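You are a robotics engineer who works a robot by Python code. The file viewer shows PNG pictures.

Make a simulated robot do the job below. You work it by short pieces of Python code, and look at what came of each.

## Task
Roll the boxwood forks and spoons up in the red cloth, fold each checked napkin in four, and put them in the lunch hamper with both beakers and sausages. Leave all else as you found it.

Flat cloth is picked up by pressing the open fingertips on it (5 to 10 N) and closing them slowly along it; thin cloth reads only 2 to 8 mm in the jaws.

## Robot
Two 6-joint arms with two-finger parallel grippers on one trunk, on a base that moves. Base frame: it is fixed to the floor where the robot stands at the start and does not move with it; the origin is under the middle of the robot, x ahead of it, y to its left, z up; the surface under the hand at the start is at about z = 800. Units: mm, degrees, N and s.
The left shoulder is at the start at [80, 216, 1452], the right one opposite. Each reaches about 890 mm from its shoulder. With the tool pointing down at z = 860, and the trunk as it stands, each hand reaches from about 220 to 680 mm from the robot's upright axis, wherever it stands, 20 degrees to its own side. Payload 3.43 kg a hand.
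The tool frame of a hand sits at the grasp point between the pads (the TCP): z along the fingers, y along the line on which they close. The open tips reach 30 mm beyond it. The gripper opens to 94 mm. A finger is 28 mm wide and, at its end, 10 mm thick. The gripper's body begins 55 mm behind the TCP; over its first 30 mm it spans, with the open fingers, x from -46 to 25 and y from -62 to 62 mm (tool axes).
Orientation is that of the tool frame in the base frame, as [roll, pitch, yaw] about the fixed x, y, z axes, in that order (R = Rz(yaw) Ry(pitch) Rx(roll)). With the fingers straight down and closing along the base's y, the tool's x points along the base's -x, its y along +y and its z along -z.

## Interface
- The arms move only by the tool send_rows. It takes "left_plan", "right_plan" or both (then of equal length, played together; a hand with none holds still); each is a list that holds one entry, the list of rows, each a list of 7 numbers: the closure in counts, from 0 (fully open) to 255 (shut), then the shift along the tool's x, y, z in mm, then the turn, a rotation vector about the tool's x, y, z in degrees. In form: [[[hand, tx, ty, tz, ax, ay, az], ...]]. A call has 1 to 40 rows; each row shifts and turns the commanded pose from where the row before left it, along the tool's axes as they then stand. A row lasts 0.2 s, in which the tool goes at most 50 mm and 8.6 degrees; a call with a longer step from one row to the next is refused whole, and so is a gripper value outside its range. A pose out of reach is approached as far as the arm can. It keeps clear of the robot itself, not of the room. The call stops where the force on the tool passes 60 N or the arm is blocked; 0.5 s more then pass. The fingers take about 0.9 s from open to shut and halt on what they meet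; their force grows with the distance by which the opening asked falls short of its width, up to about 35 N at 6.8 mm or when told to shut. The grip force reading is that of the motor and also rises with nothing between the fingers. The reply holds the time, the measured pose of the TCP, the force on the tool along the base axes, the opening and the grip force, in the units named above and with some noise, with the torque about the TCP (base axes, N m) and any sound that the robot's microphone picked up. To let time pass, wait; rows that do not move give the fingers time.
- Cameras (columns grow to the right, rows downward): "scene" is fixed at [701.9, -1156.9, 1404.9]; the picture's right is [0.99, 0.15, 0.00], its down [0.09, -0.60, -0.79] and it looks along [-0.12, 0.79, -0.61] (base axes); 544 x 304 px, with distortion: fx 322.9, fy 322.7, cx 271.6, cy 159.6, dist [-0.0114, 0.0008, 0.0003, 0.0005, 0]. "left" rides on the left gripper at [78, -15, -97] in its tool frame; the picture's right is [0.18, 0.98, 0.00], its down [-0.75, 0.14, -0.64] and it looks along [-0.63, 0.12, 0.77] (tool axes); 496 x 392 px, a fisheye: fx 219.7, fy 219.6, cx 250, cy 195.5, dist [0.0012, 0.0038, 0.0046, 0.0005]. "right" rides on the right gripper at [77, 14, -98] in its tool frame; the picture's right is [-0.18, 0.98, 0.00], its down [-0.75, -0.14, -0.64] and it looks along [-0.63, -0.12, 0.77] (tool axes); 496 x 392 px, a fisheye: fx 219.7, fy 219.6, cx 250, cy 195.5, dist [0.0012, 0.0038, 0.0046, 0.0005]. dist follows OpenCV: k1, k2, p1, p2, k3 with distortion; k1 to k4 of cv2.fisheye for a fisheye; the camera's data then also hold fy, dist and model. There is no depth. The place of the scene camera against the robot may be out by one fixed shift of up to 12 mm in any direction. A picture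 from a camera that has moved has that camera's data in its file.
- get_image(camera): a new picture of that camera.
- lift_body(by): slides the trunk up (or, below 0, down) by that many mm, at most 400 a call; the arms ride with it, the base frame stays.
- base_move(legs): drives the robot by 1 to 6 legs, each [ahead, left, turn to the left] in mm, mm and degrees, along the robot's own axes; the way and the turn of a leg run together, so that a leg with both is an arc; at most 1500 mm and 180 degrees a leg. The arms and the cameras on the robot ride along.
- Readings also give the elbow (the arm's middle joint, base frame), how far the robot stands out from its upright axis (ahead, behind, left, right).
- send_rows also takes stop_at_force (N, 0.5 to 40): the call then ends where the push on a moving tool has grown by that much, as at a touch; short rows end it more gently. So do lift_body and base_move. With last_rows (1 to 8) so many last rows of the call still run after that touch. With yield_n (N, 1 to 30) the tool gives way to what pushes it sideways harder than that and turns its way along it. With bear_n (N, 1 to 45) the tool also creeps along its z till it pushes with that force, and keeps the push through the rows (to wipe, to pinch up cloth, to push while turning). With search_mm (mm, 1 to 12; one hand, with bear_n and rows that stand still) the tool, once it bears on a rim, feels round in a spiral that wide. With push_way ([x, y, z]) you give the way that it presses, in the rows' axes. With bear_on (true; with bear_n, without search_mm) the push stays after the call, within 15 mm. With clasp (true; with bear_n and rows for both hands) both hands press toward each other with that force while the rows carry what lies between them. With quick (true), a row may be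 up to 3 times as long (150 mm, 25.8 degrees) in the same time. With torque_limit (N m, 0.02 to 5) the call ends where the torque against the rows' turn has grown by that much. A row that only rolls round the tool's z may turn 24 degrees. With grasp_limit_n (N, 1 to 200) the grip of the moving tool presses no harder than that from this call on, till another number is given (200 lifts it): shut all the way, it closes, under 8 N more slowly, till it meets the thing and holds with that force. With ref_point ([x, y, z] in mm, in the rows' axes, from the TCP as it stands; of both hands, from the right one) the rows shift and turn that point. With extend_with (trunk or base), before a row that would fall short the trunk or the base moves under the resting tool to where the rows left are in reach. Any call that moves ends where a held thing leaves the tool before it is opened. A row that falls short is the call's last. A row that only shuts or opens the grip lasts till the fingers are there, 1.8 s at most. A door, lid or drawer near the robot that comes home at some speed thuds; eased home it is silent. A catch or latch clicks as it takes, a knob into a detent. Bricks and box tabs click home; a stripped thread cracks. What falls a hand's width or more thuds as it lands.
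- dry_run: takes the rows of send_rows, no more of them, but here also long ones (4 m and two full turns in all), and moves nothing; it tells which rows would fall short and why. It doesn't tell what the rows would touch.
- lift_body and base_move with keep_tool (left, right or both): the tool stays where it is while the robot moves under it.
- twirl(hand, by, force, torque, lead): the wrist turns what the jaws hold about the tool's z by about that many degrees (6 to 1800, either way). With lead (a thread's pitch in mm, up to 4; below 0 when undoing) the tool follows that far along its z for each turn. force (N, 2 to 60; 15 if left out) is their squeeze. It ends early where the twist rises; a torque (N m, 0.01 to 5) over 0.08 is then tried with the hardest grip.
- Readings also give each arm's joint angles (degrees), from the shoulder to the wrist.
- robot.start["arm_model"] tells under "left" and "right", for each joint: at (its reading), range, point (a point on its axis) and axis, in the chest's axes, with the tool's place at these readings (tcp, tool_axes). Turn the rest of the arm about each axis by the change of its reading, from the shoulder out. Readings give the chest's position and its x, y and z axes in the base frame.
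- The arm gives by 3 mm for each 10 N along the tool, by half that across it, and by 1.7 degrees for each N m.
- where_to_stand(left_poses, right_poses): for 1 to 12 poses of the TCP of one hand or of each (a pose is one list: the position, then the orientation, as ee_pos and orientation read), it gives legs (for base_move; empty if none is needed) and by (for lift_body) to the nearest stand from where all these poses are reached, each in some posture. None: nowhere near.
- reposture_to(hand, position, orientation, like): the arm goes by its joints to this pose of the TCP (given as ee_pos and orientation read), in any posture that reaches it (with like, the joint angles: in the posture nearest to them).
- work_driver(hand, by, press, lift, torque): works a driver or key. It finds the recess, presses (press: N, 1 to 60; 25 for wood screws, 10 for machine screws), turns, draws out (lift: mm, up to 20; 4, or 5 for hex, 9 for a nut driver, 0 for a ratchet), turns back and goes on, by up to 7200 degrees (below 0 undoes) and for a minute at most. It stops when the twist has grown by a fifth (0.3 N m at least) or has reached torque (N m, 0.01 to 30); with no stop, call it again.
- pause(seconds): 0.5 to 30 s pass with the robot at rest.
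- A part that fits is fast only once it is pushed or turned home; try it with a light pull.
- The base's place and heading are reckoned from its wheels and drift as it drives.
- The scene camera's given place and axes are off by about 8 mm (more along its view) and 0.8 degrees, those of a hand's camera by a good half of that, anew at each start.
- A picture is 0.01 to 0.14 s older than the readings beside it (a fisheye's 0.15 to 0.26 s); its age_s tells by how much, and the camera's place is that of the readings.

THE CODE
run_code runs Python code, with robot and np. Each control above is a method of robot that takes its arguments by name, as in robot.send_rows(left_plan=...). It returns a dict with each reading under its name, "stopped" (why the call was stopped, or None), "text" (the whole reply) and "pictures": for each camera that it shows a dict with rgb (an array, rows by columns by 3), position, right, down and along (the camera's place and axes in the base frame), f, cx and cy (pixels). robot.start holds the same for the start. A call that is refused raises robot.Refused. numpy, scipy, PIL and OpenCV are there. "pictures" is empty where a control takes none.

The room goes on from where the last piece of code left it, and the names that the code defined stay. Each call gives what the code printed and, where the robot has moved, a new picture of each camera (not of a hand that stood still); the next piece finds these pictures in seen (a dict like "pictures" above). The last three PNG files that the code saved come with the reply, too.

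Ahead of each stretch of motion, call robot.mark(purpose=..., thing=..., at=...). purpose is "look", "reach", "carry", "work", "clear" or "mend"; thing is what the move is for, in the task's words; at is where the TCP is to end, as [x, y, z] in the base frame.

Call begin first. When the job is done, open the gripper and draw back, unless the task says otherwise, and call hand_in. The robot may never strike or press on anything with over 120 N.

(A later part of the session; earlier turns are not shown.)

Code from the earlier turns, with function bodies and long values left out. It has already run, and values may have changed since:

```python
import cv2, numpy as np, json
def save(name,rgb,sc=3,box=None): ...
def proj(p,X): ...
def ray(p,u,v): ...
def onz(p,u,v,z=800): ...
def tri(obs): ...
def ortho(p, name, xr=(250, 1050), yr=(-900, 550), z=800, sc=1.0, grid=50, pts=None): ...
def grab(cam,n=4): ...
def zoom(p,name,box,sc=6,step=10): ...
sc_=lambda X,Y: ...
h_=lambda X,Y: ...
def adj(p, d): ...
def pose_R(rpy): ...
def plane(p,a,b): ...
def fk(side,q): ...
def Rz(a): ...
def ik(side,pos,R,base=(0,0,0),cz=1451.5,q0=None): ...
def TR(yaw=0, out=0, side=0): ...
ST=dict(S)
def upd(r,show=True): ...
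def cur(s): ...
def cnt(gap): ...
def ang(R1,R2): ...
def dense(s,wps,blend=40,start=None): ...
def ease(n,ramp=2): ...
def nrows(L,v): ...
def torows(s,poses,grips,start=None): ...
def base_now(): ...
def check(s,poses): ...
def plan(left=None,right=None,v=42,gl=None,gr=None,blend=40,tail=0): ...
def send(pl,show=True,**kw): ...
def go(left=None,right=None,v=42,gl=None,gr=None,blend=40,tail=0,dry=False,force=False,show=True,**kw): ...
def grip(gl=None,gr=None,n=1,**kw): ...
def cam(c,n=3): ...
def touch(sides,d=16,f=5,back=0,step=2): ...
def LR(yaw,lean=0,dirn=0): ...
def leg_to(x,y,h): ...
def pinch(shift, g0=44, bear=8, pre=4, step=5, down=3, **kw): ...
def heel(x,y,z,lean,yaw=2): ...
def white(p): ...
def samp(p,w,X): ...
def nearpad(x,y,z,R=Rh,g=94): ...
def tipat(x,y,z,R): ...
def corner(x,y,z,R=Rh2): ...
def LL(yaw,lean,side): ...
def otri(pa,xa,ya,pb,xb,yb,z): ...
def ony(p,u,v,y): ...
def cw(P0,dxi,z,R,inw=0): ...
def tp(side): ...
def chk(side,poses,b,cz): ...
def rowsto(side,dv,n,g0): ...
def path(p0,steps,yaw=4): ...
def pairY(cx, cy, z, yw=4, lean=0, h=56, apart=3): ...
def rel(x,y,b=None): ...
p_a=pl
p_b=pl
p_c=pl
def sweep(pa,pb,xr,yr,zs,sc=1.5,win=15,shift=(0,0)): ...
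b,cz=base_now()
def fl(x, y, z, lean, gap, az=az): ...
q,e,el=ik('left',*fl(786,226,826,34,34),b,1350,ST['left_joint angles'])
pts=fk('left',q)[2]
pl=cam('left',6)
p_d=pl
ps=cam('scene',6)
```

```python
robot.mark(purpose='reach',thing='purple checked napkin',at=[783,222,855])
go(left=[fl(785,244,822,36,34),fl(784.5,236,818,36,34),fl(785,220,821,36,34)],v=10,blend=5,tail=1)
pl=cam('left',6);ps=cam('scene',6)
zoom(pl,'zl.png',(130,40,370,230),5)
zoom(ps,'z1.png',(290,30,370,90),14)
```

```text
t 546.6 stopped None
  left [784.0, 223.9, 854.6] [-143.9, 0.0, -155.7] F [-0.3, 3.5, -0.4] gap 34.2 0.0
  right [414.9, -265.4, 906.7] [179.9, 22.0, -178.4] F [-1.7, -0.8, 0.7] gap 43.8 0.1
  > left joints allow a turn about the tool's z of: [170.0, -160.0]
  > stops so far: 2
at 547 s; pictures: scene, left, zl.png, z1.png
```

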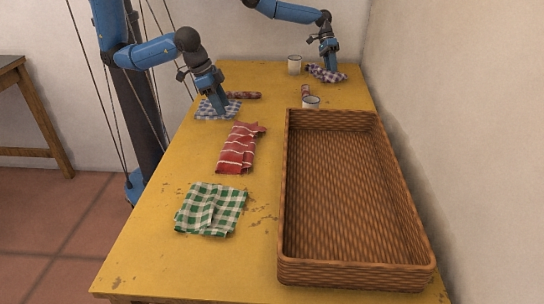

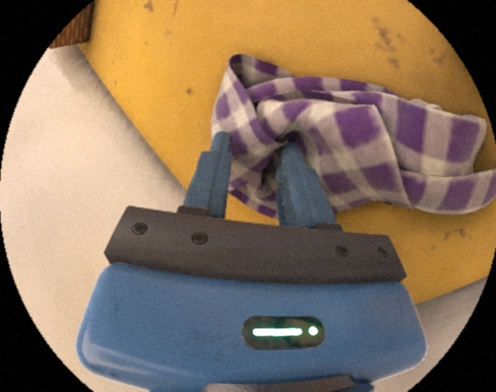

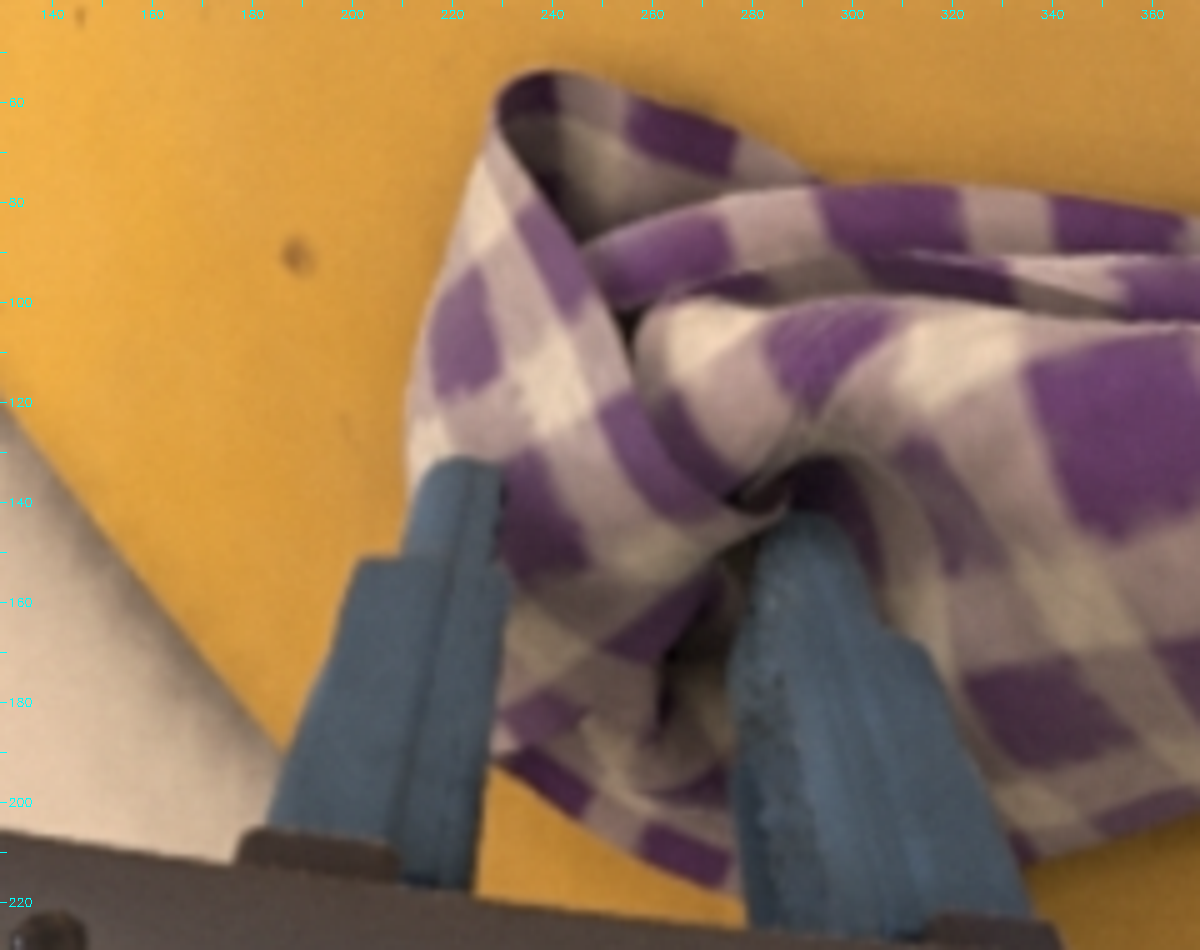

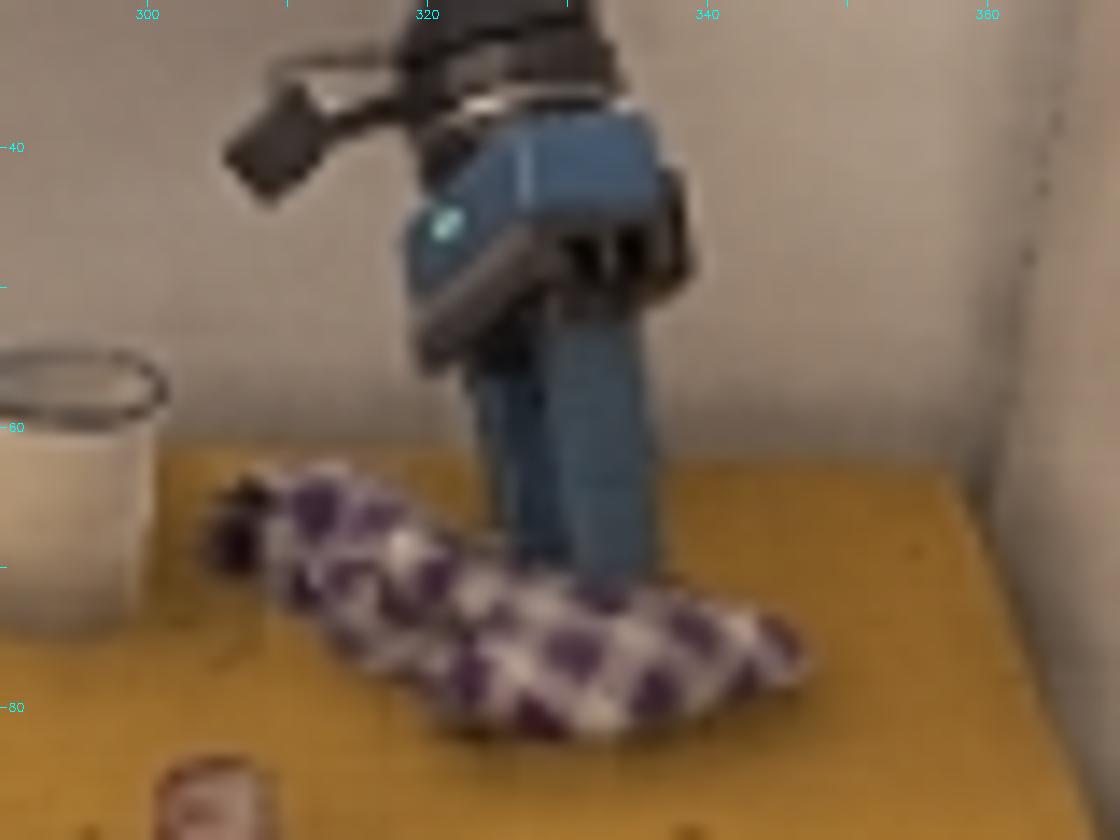

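```python
p_e=pl
print(p_d['position'],p_e['position'])
W1=np.array([775.5,219.7,830]); W2=tri([(p_b,196,62),(p_d,249,101)])[0]; print(W2,np.linalg.norm(W2-W1),np.linalg.norm(W1-p_d['position']))
p,R=cur('left')
def tool(X): return R.T@(np.array(X)-p)
for nm,(u,v) in {'corner':(285,142),'w1':(258,150),'w2':(240,118),'edge sq':(262,163),'psq':(236,142),'loop':(229,61),'fartip':(228,190),'ridge':(270,110)}.items():
    print(nm,[ (z,np.round(onz(p_e,u,v,z),0)[:2].tolist(),np.round(tool(onz(p_e,u,v,z)),0).tolist()) for z in (815,825,835)])
for X in ([14,17,30],[-14,17,30],[14,-17,30],[-14,-17,30]): print(X,np.round(proj(p_e,p+R@X),0),np.round(p+R@X))
zoom(pl,'zl.png',(200,100,320,210),10)
```

```text
[689.70910546 257.39864351 977.55823022] [696.40048789 233.22132853 944.5568159 ]
[769.57146371 191.83735384 838.51196461] 29.730928936124442 174.79901777161737
corner [(815, [773.0, 212.0], [15.0, 18.0, 36.0]), (825, [767.0, 214.0], [20.0, 15.0, 25.0]), (835, [761.0, 215.0], [24.0, 13.0, 15.0])]
w1 [(815, [795.0, 201.0], [-1.0, 3.0, 47.0]), (825, [787.0, 203.0], [5.0, 1.0, 36.0]), (835, [780.0, 206.0], [11.0, -0.0, 24.0])]
w2 [(815, [787.0, 174.0], [18.0, -14.0, 59.0]), (825, [780.0, 179.0], [22.0, -14.0, 47.0]), (835, [773.0, 183.0], [27.0, -15.0, 35.0])]
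edge sq [(815, [801.0, 210.0], [-9.0, 7.0, 44.0]), (825, [792.0, 212.0], [-3.0, 6.0, 33.0]), (835, [784.0, 213.0], [4.0, 4.0, 22.0])]
psq [(815, [806.0, 183.0], [-3.0, -14.0, 59.0]), (825, [797.0, 187.0], [3.0, -14.0, 47.0]), (835, [789.0, 191.0], [9.0, -15.0, 35.0])]
loop [(815, [758.0, 140.0], [58.0, -29.0, 70.0]), (825, [753.0, 148.0], [60.0, -28.0, 57.0]), (835, [748.0, 155.0], [61.0, -28.0, 44.0])]
fartip [(815, [852.0, 203.0], [-53.0, -15.0, 60.0]), (825, [840.0, 205.0], [-43.0, -15.0, 47.0]), (835, [828.0, 208.0], [-33.0, -15.0, 35.0])]
ridge [(815, [764.0, 189.0], [32.0, 4.0, 46.0]), (825, [759.0, 193.0], [36.0, 3.0, 35.0]), (835, [754.0, 196.0], [39.0, 1.0, 23.0])]
[14, 17, 30] [284. 147.] [773. 215. 820.]
[-14, 17, 30] [274. 180.] [798. 226. 820.]
[14, -17, 30] [233. 138.] [784. 190. 840.]
[-14, -17, 30] [228. 173.] [810. 201. 840.]
at 547 s; pictures: zl.png
```

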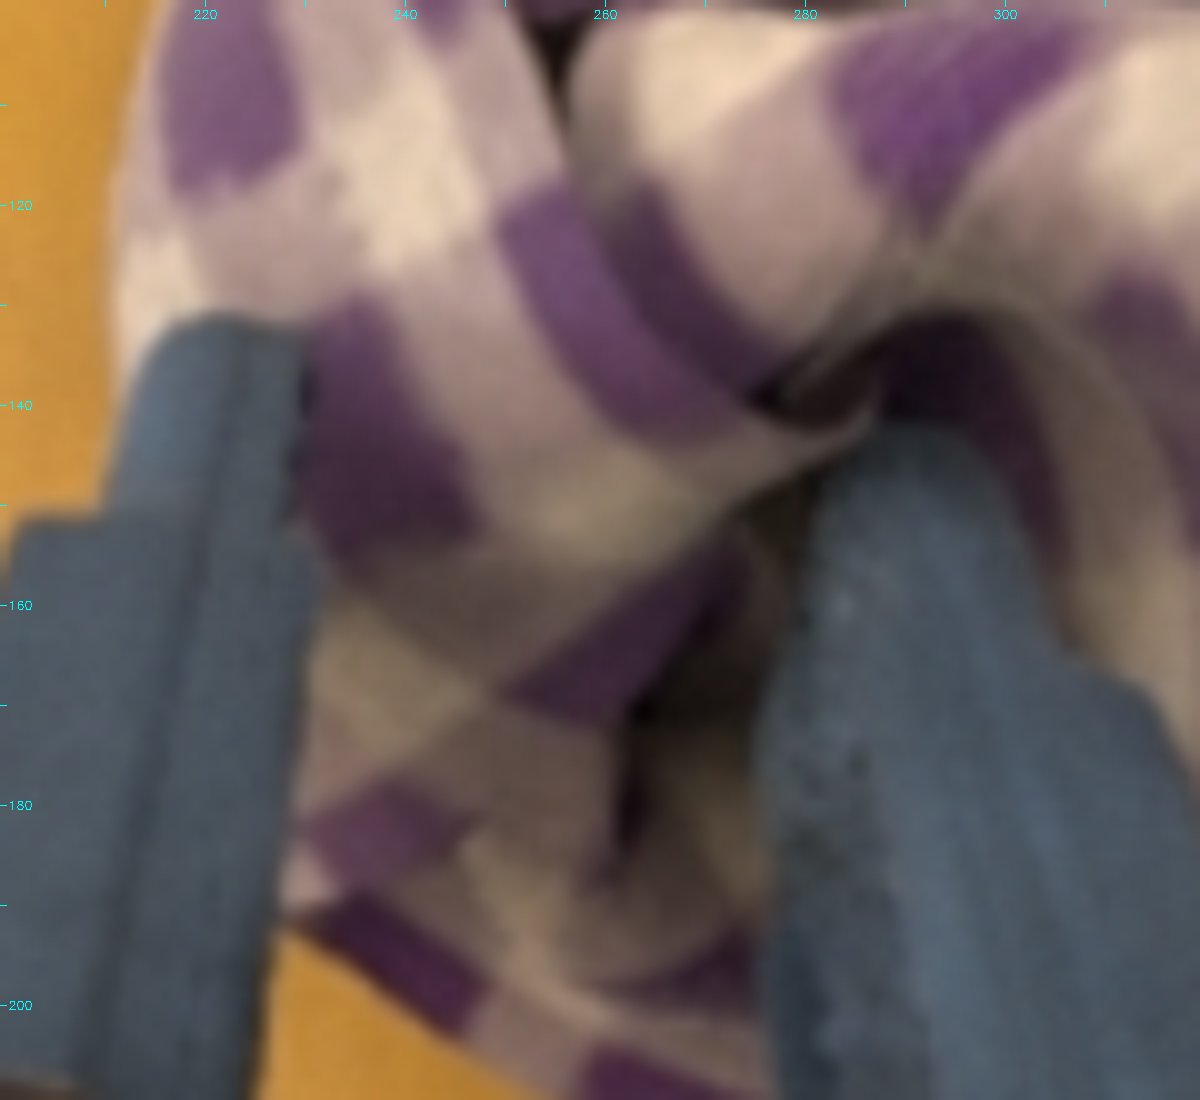

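```python
robot.mark(purpose='mend',thing='purple checked napkin',at=[797,245,862])
go(left=[fl(788,238,829,38,34,-72),fl(798,243,829,38,34,-72)],v=10,blend=5,tail=1)
pl=cam('left',6);p_f=pl
zoom(pl,'zl.png',(190,40,340,220),6)
p,R=cur('left')
for X in ([14,17,30],[-14,17,30],[14,-17,30],[-14,-17,30]): print(X,np.round(proj(pl,p+R@X),0),np.round(p+R@X))
ortho(pl,'ob.png',(720,880),(130,290),826,6,10)
```

```text
ik left worst 5.0 [ 21.2  49.2   0.   23.   39.7 -71.9  -7.2] elbow z 1116.0 rows 8
Traceback (most recent call last):
  File "code189", line 2, in <module>
    go(left=[fl(788,238,829,38,34,-72),fl(798,243,829,38,34,-72)],v=10,blend=5,tail=1)
    ~~^^^^^^^^^^^^^^^^^^^^^^^^^^^^^^^^^^^^^^^^^^^^^^^^^^^^^^^^^^^^^^^^^^^^^^^^^^^^^^^^
  File "code8", line 77, in go
    if bad and not force: raise Exception('ik trouble')
                          ^^^^^^^^^^^^^^^^^^^^^^^^^^^^^
Exception: ik trouble
at 547 s; pictures: none, as the robot has not moved
```

```python
b,cz=base_now();print(b,cz)
for a_ in (-66,-60,-55):
    print(a_,chk('left',[fl(798,243,829,40,34,a_),fl(798,243,815,40,34,a_),fl(797,215,816,40,34,a_)],b,cz), (Rz(b[2])@fk('left',ik('left',*fl(798,243,829,40,34,a_),b,cz,ST['left_joint angles'])[0])[2][5]+[b[0],b[1],cz]).round())
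```

```text
[66.1, 33.3, -8.4] 1368.2
-66 [(28, -71, 0.0), (23, -67, 2.8), (27, -68, 0.0)] [ 742.  369. 1020.]
-60 [(39, -71, 0.0), (33, -67, 0.0), (38, -67, 0.0)] [ 729.  363. 1020.]
-55 [(45, -69, 0.0), (40, -66, 0.0), (44, -66, 0.0)] [ 719.  356. 1020.]
at 547 s; pictures: none, as the robot has not moved
```

```python
go(left=[fl(787,238,829,38,34,-63),fl(798,246,829,40,34,-60)],v=10,blend=5,tail=1)
pl=cam('left',6);p_f=pl
zoom(pl,'zl.png',(190,40,340,220),6)
p,R=cur('left')
for X in ([14,17,30],[-14,17,30],[14,-17,30],[-14,-17,30]): print(X,np.round(proj(pl,p+R@X),0),np.round(p+R@X))
ortho(pl,'ob.png',(720,880),(130,290),826,6,10)
```

```text
t 548.4 stopped None
  left [794.7, 251.5, 862.5] [-140.2, -0.2, -150.0] F [-0.7, 1.8, 0.1] gap 34.2 0.0
  right [414.9, -265.4, 906.7] [179.9, 22.0, -178.4] F [-1.7, -0.7, 0.7] gap 43.8 0.1
  > left joints allow a turn about the tool's z of: [170.0, -160.0]
  > stops so far: 2
[14, 17, 30] [284. 147.] [786. 239. 829.]
[-14, 17, 30] [274. 180.] [810. 253. 829.]
[14, -17, 30] [233. 138.] [799. 217. 850.]
[-14, -17, 30] [228. 173.] [823. 231. 850.]
at 548 s; pictures: scene, left, zl.png, ob.png
```

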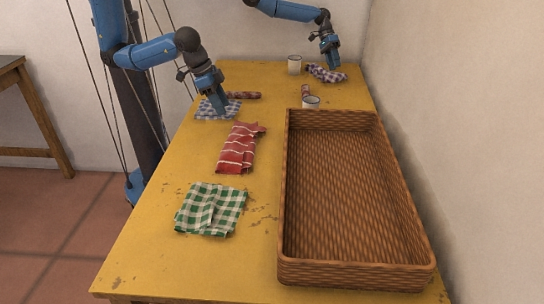

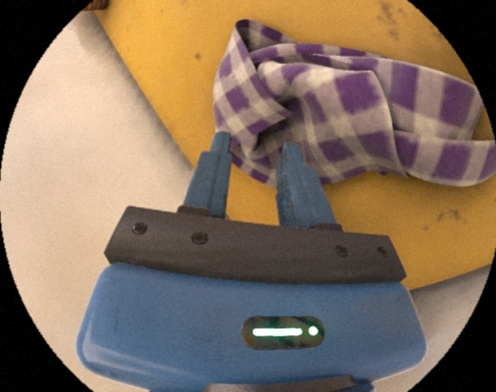

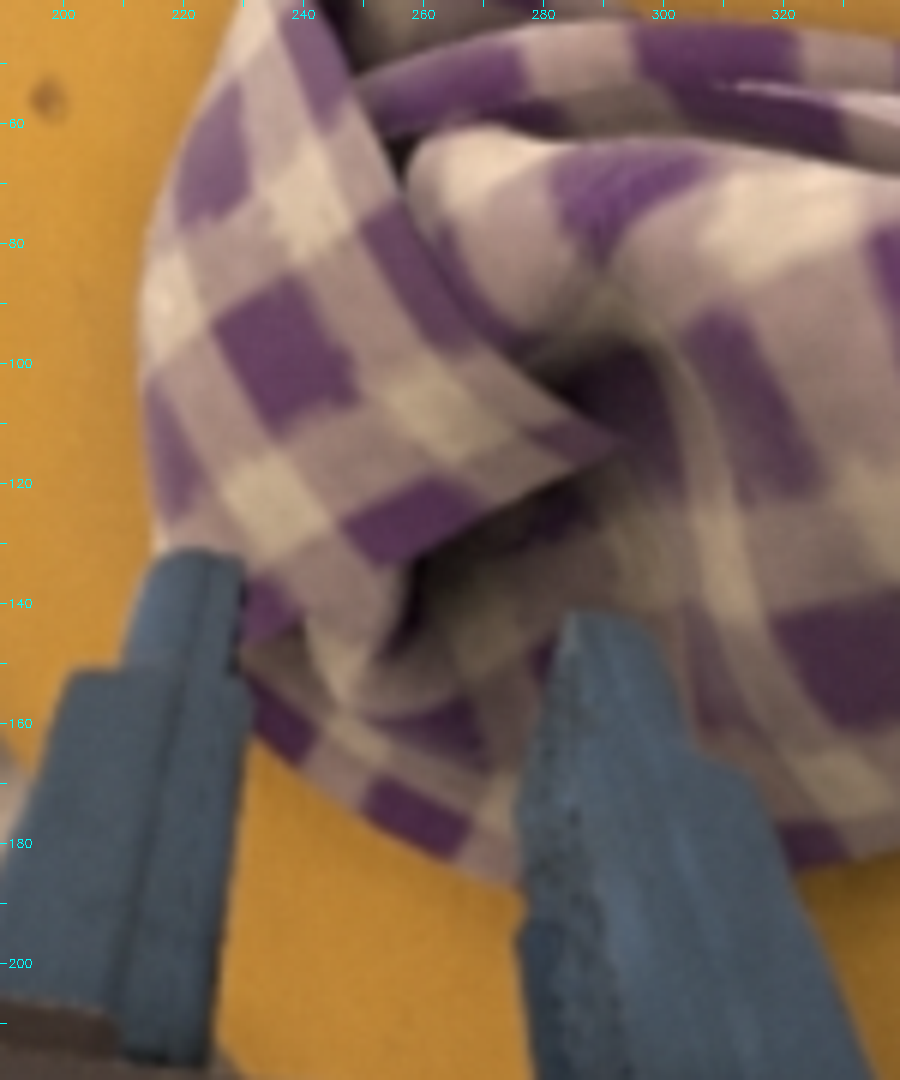

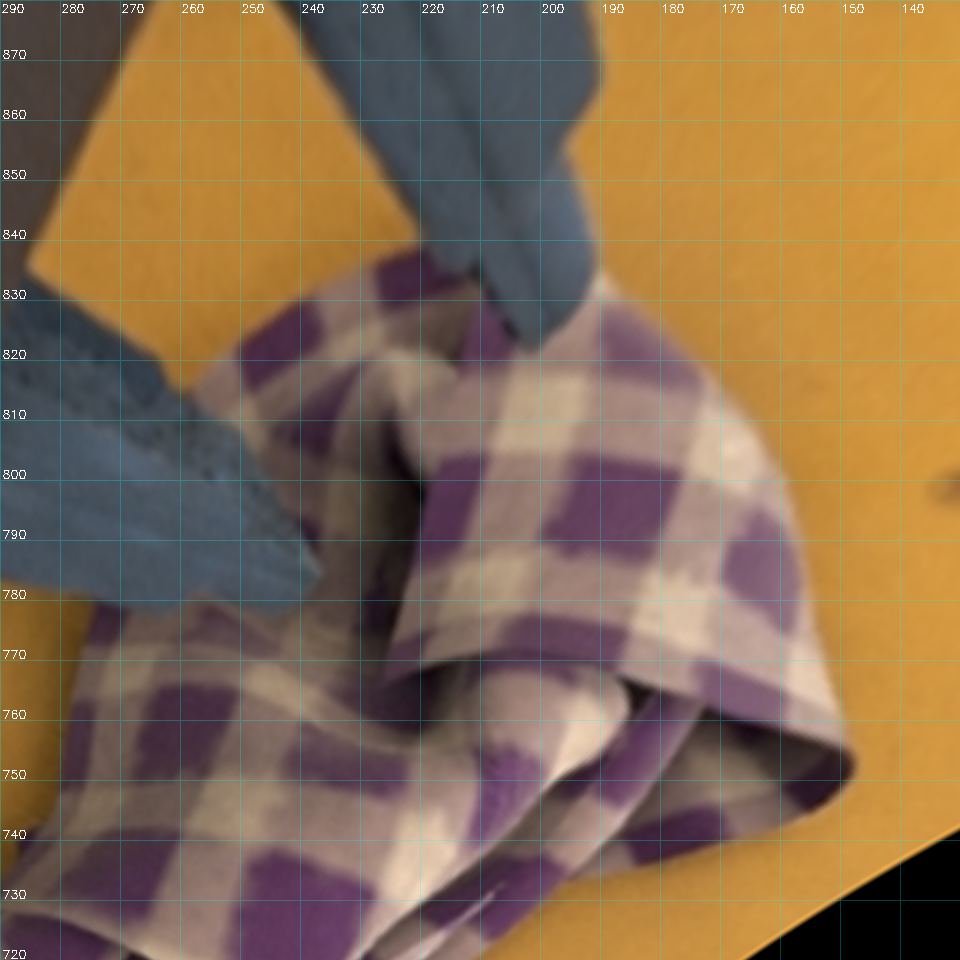

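```python
robot.mark(purpose='reach',thing='purple checked napkin',at=[781,218,846])
go(left=[fl(789,242,813,40,34,-62),fl(787,232,811,40,34,-62),fl(785,216,812,40,34,-63)],v=9,blend=4,tail=1)
pl=cam('left',6);p_g=pl
zoom(pl,'zl.png',(190,60,340,220),7)
```

```text
t 550.4 stopped None
  left [782.2, 221.4, 846.0] [-140.1, 0.2, -152.8] F [0.0, 3.4, 0.4] gap 34.2 0.1
  right [414.9, -265.5, 906.7] [179.9, 22.0, -178.4] F [-1.8, -0.6, 0.7] gap 43.8 0.0
  > left joints allow a turn about the tool's z of: [170.0, -160.0]
  > stops so far: 2
at 550 s; pictures: scene, left, zl.png
```

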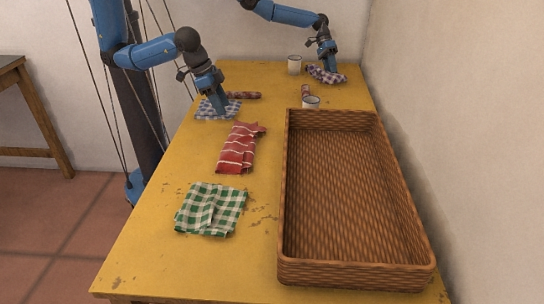

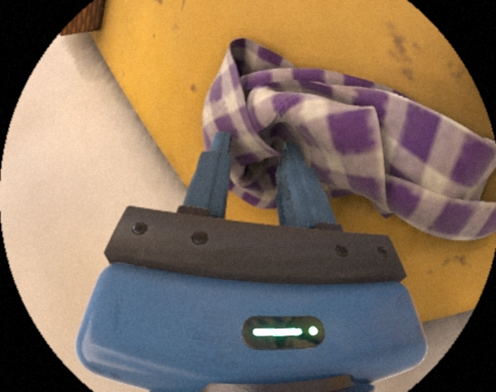

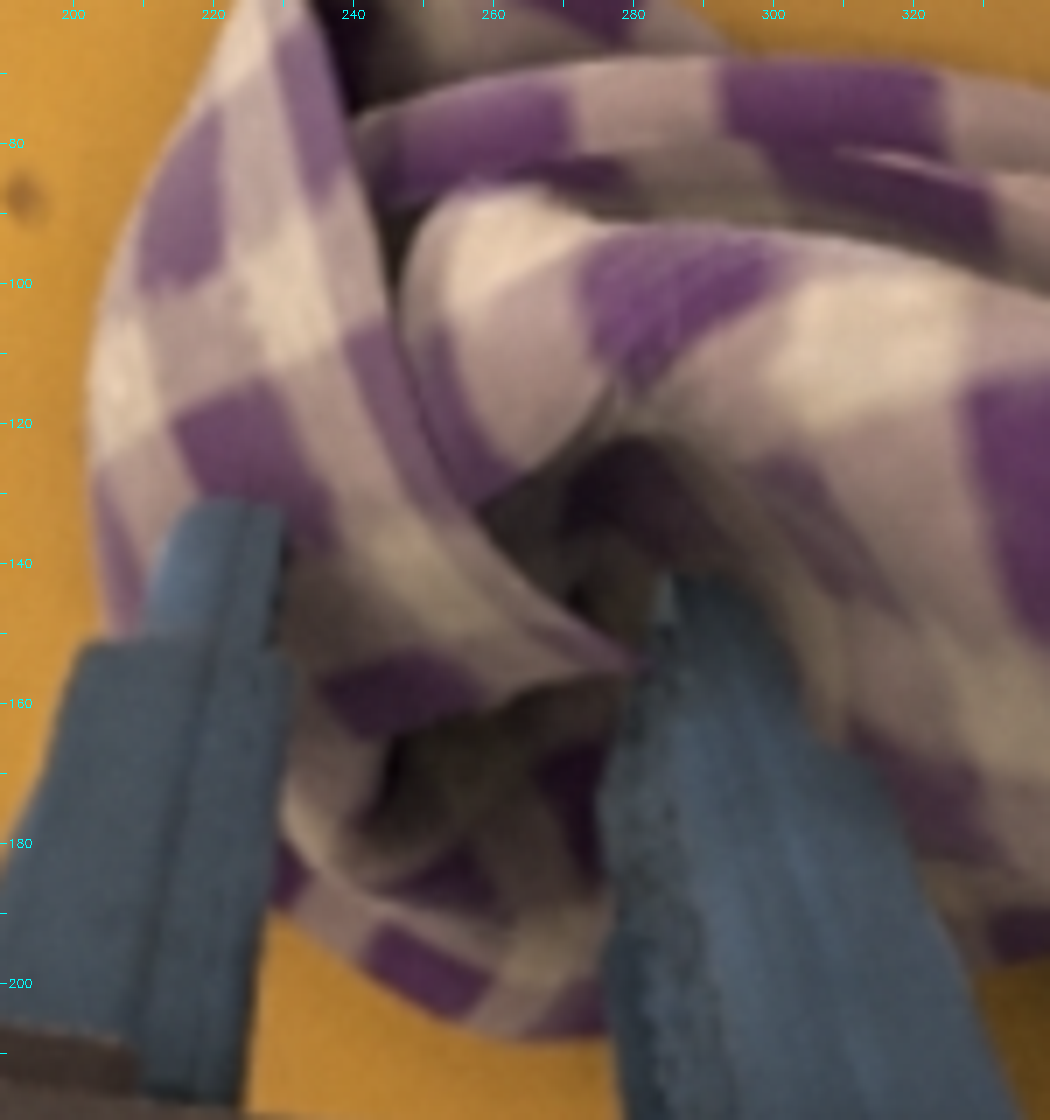

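```python
robot.mark(purpose='reach',thing='purple checked napkin',at=[785,214,838])
p,R=cur('left')
rows=rowsto('left',R@[2,0,12.5],6,34)
send({'left_plan':[[[int(r[0])]+[float(a) for a in r[1:]] for r in rows]]})
pl=cam('left',6);p_h=pl
zoom(pl,'zl.png',(190,60,340,220),7)
```

```text
t 552.3 stopped None
  left [784.5, 213.5, 837.0] [-140.1, 0.1, -153.3] F [-0.9, 4.0, 2.4] gap 2.9 4.5
  right [414.8, -265.5, 906.7] [179.9, 22.0, -178.4] F [-1.8, -0.6, 0.7] gap 43.8 0.0
  > left joints allow a turn about the tool's z of: [170.0, -170.0]
  > stops so far: 2
at 552 s; pictures: scene, left, zl.png
```

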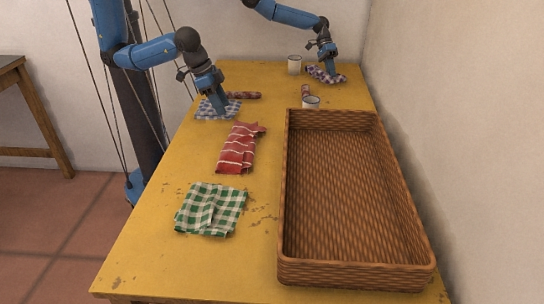

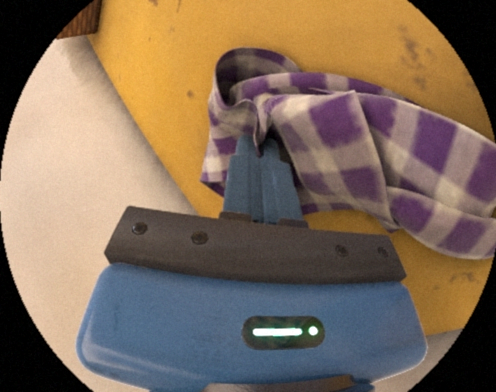

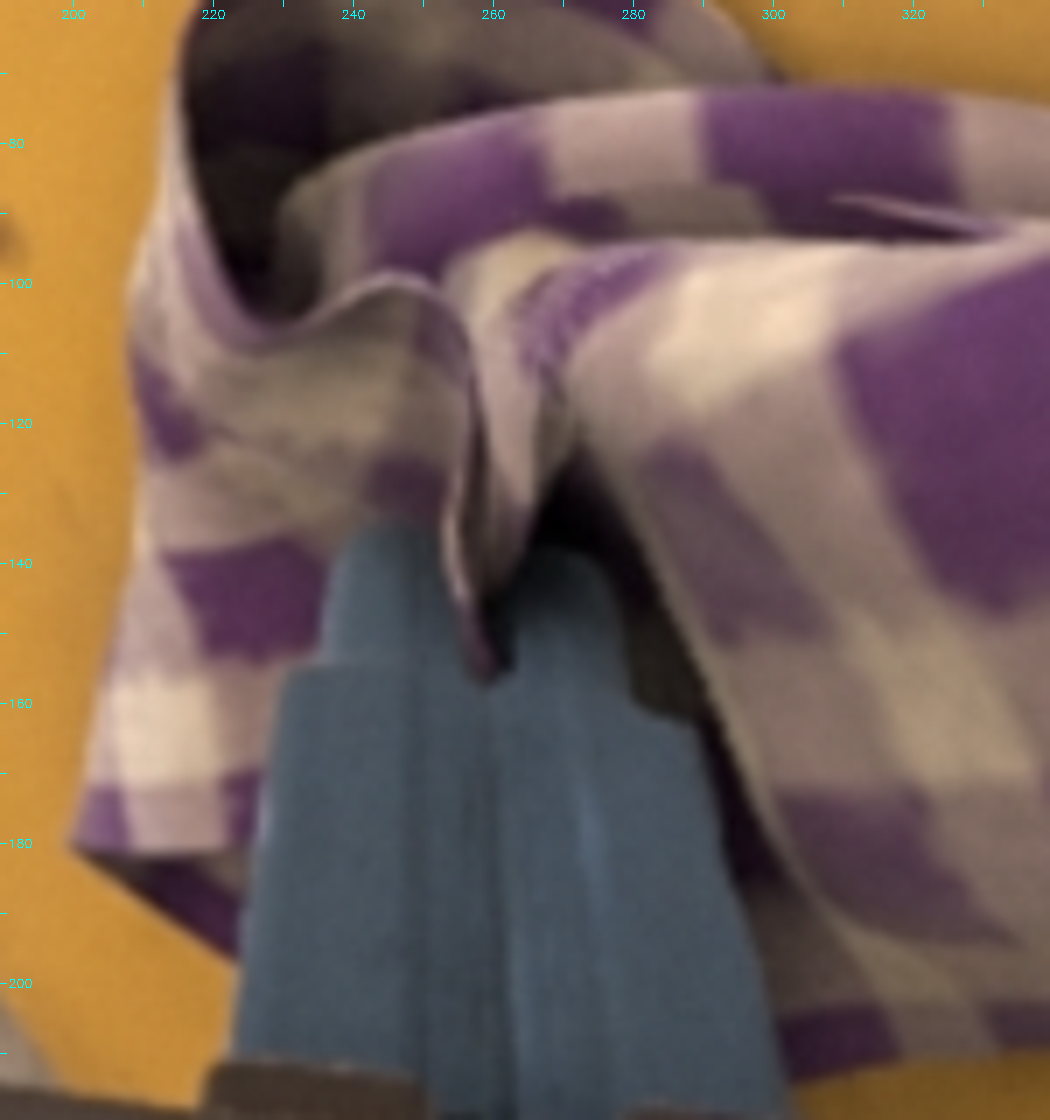

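```python
robot.mark(purpose='work',thing='purple checked napkin',at=[785,180,930])
t=tp('left')
go(left=[tipat(t[0]+2,t[1]-4,t[2]+30,LR(30,38,-60)),tipat(t[0],t[1]-30,905,LR(30,32,-45))],v=16,blend=15,tail=1)
pl=cam('left',4);ps=cam('scene',6)
zoom(pl,'zl.png',(150,20,420,220),4)
zoom(ps,'z1.png',(280,30,370,100),12)
```

```text
t 554.4 stopped None
  left [781.8, 177.6, 930.5] [-148.7, 8.0, -147.5] F [-0.4, 1.9, -0.9] gap 2.6 3.9
  right [415.0, -265.5, 906.6] [179.9, 22.0, -178.4] F [-1.8, -0.6, 0.8] gap 43.8 0.0
  > left joints allow a turn about the tool's z of: [200.0, -140.0]
  > stops so far: 2
at 555 s; pictures: scene, left, zl.png, z1.png
```

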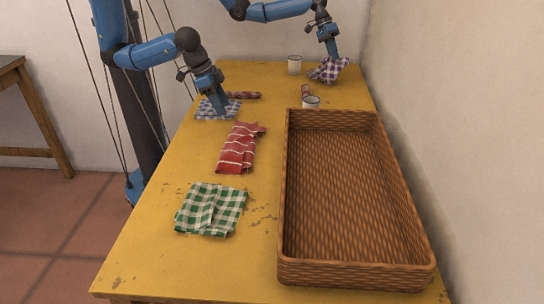

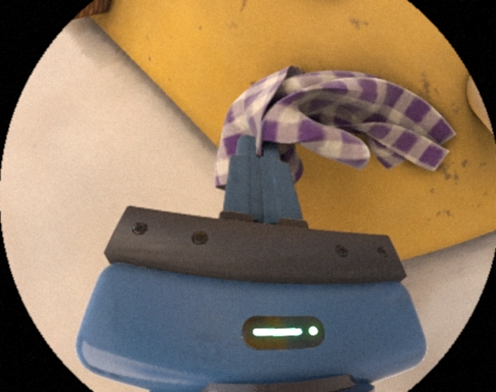

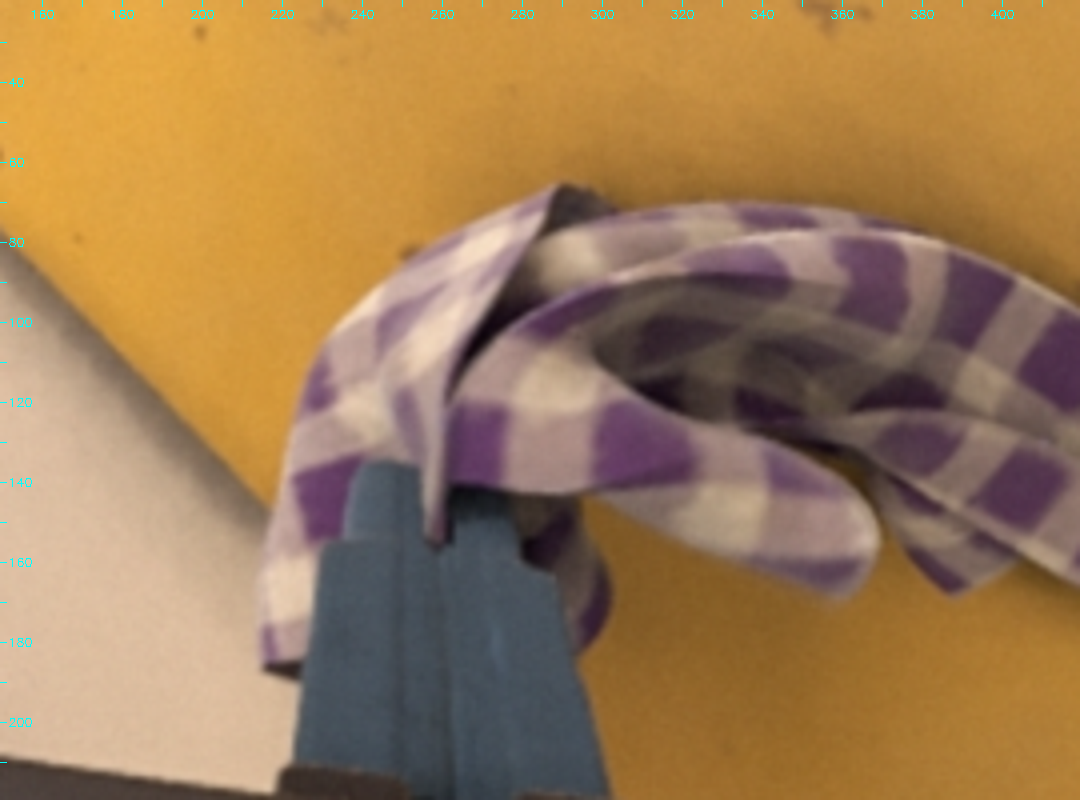

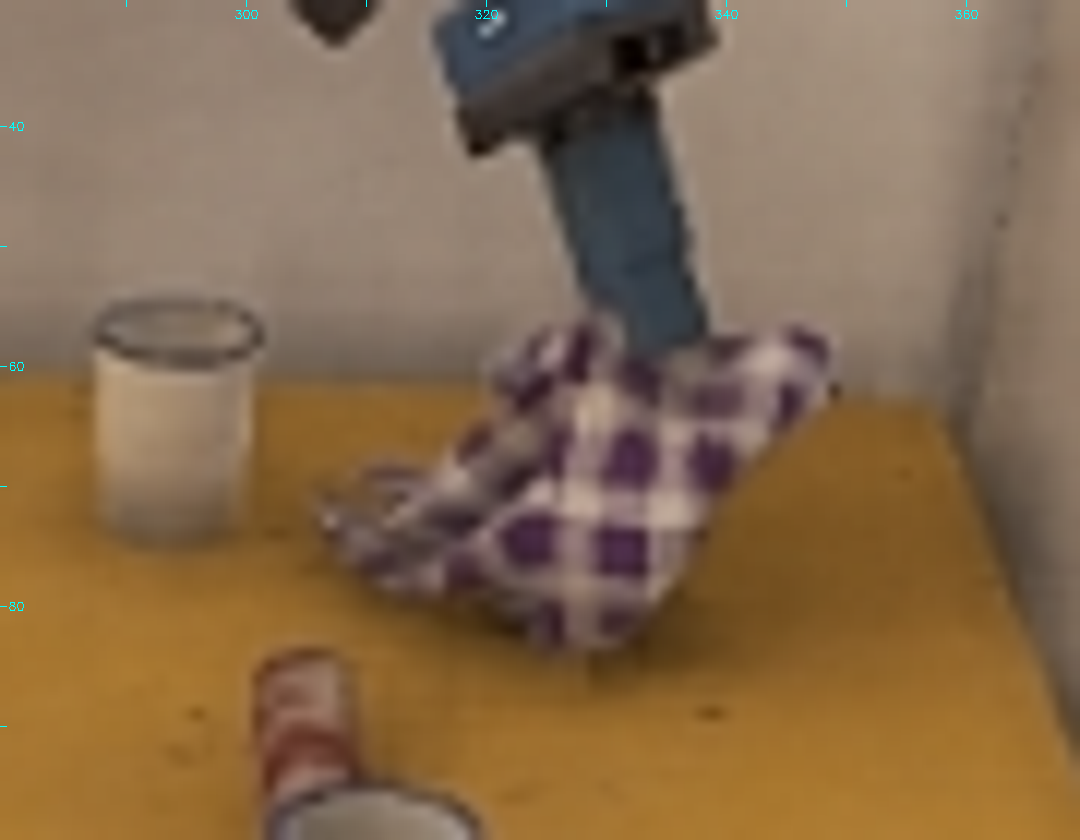

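```python
robot.mark(purpose='carry',thing='purple checked napkin',at=[470,170,1200])
upd(robot.lift_body(by=1500-base_now()[1]))
b,cz=base_now()
L=[tipat(770,160,1150,LR(10,50,-25)),tipat(700,150,1230,LR(0,62,-20))]
print(chk('left',L,b,cz))
go(left=L,v=30,tail=1)
pl=cam('left',4);ps=cam('scene',6);pr=cam('right',4)
zoom(ps,'z1.png',(260,0,380,110),9)
zoom(pl,'zl.png',(80,0,420,240),3)
```

```text
t 556.8 stopped None
  left [782.1, 177.5, 1061.0] [-148.7, 7.9, -147.6] F [-1.1, 1.5, 0.0] gap 2.6 3.7
  right [415.4, -265.7, 1037.9] [179.9, 22.0, -178.4] F [-1.7, -2.0, 0.6] gap 43.8 0.0
  > stops so far: 2
[(105, -75, 0.0), (128, -74, 0.0)]
t 559.9 stopped None
  left [675.2, 159.2, 1245.3] [-147.7, 56.0, -162.7] F [-0.5, 3.5, -0.3] gap 2.6 4.3
  right [415.6, -265.7, 1038.4] [179.9, 22.0, -178.4] F [-1.5, -2.1, 0.5] gap 43.8 0.0
  > left joints allow a turn about the tool's z of: [180.0, -160.0]
  > stops so far: 2
at 560 s; pictures: scene, right, left, z1.png, zl.png
```

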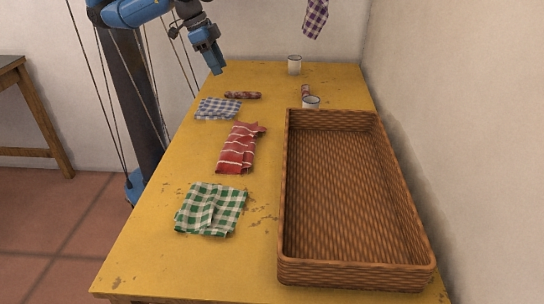

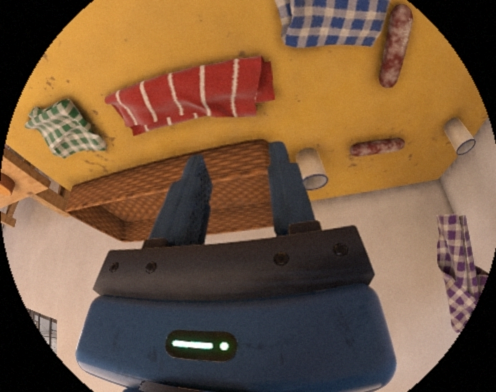

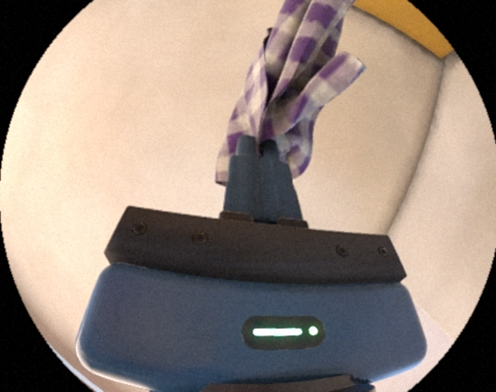

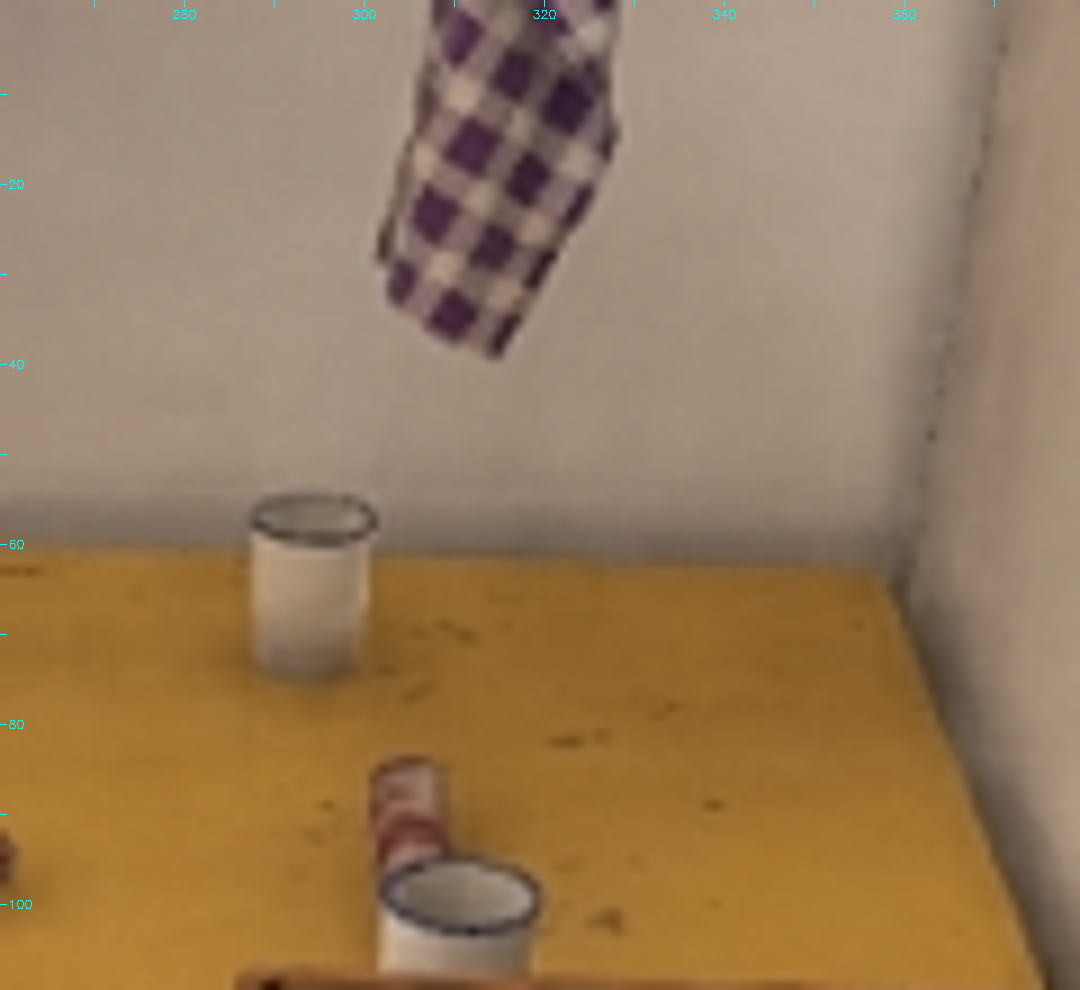

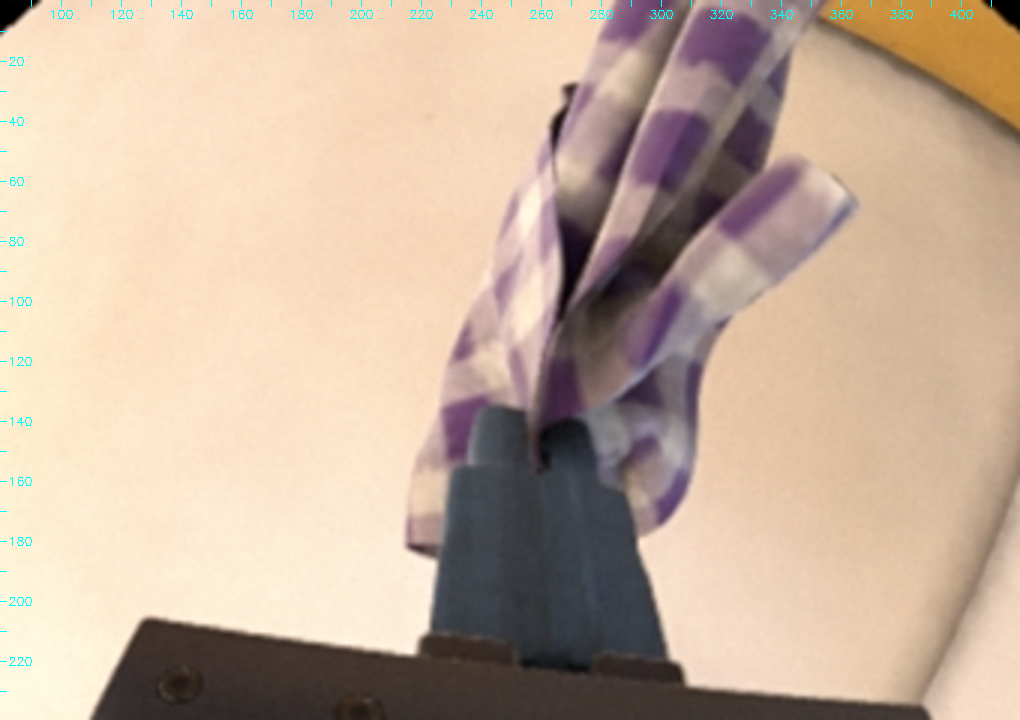

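```python
robot.mark(purpose='carry',thing='purple checked napkin',at=[420,260,1030])
b,cz=base_now()
q=rel(440,130)
L=[tipat(620,125,1200,LR(-25,55,-20)),tipat(q[0],q[1],1110,LR(-80,32,-20))]
print(q,chk('left',L,b,cz))
go(left=L,v=34,dry=True)
b2=[35,45,12]
L2=[tipat(415,270,1000,LR(-155,15,-60))]
qq=np.array(ik('left',*L[1],b,cz,ST['left_joint angles'])[0]); print(qq, ik('left',*L2[0],b2,cz,qq))
print(rel(400,-240,b2))
```

```text
[520.47062022  97.62887072] [(138, -80, 0.0), (138, -97, 0.0)]
ik left worst 0 [-14.3  -9.5   0.  138.9  -1.4 -97.4 -57.9] elbow z 1136.0 rows 16
every row is in reach
[-14.3  -9.5   0.  138.9  -1.4 -97.4 -57.9] (array([  -3. ,   -3.7,    0. ,  116.8,   14.6, -107.2, -158.9]), 0.0, array([  82.,  275., 1136.]))
[ 476.15784609 -106.59074785]
at 560 s; pictures: scene
```

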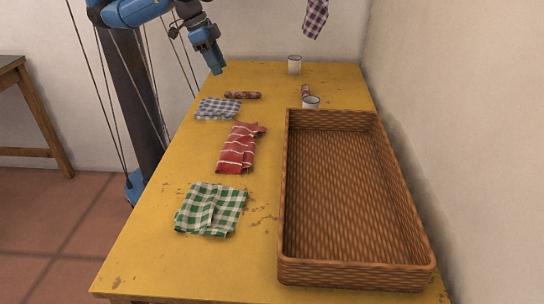

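```python
go(left=L,v=34)
upd(robot.base_move(legs=[leg_to(35,45,12)]))
b,cz=base_now(); print(b,cz,tp('left'),tp('right'))
L2=[tipat(420,270,1075,LR(-120,26,-25)),tipat(415,270,1010,LR(-153,17,-50))]
R2=[tipat(450,20,1000,LR(55,35,65)),tipat(440,100,975,LR(90,45,90))]
print(chk('left',L2,b,cz),chk('right',R2,b,cz))
go(left=L2,right=R2,v=30,gr=cnt(44),dry=True)
```

```text
t 563.7 stopped None
  left [506.3, 102.5, 1135.4] [151.9, 15.5, 96.2] F [0.6, 1.4, 2.0] gap 2.6 4.4
  right [415.4, -265.7, 1038.5] [179.9, 22.0, -178.4] F [-1.6, -2.1, 0.5] gap 43.8 0.1
  > left joints allow a turn about the tool's z of: [110.0, -230.0]
  > stops so far: 2
t 565.5 stopped None
  left [423.5, 264.0, 1135.0] [151.5, 15.5, 116.6] F [-1.5, 1.2, 0.6] gap 2.6 4.3
  right [466.8, -111.9, 1038.5] [179.8, 21.9, -157.9] F [-0.8, -2.0, 1.2] gap 43.8 0.1
  > stops so far: 2
[34.3, 45.7, 12.2] 1499.6 [ 439.45434161  264.10970334 1109.59435202] [ 477.12805459 -107.59318838 1010.66508196]
[(133, -102, 0.0), (119, -105, 0.0)] [(123, -83, 0.0), (107, -84, 0.0)]
ik left worst 0 [  -3.    -5.2    0.   119.9   15.1 -105.3 -157. ] elbow z 1136.0 rows 19
ik right worst 0 [ -4.   -9.9   0.  107.4  43.1 -84.1 -73.2] elbow z 1136.0 rows 19
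every row is in reach
at 566 s; pictures: scene, right, left
```

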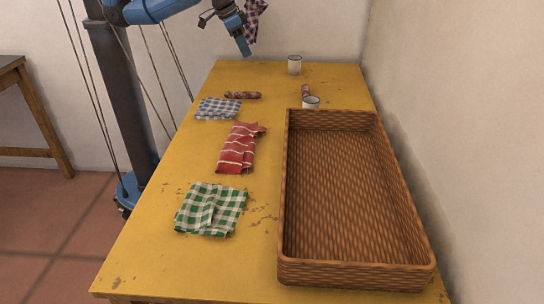

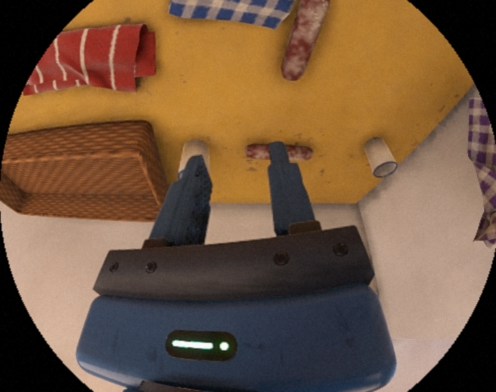

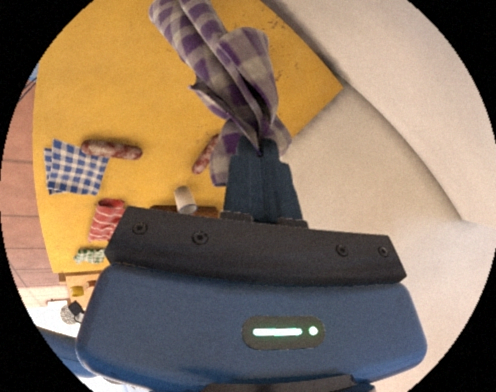

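```python
robot.mark(purpose='reach',thing='purple checked napkin',at=[440,80,995])
go(left=L2,right=R2,v=30,gr=cnt(44),tail=1)
pl=cam('left',5);ps=cam('scene',6);pr=cam('right',5)
zoom(ps,'z1.png',(200,0,310,90),10)
zoom(pl,'zl.png',(150,0,400,200),5)
zoom(pr,'zr.png',(130,0,380,240),5)
```

```text
t 570.4 stopped None
  left [409.0, 277.3, 1038.5] [163.1, -3.8, 27.5] F [0.8, 0.2, 0.7] gap 2.6 4.4
  right [439.7, 79.1, 996.4] [-179.8, 44.8, -89.7] F [-0.6, -2.8, -1.0] gap 43.8 0.1
  > left joints allow a turn about the tool's z of: [10.0, -330.0]
  > right joints allow a turn about the tool's z of: [240.0, -100.0]
  > stops so far: 2
at 571 s; pictures: scene, right, left, z1.png, zl.png, zr.png
```

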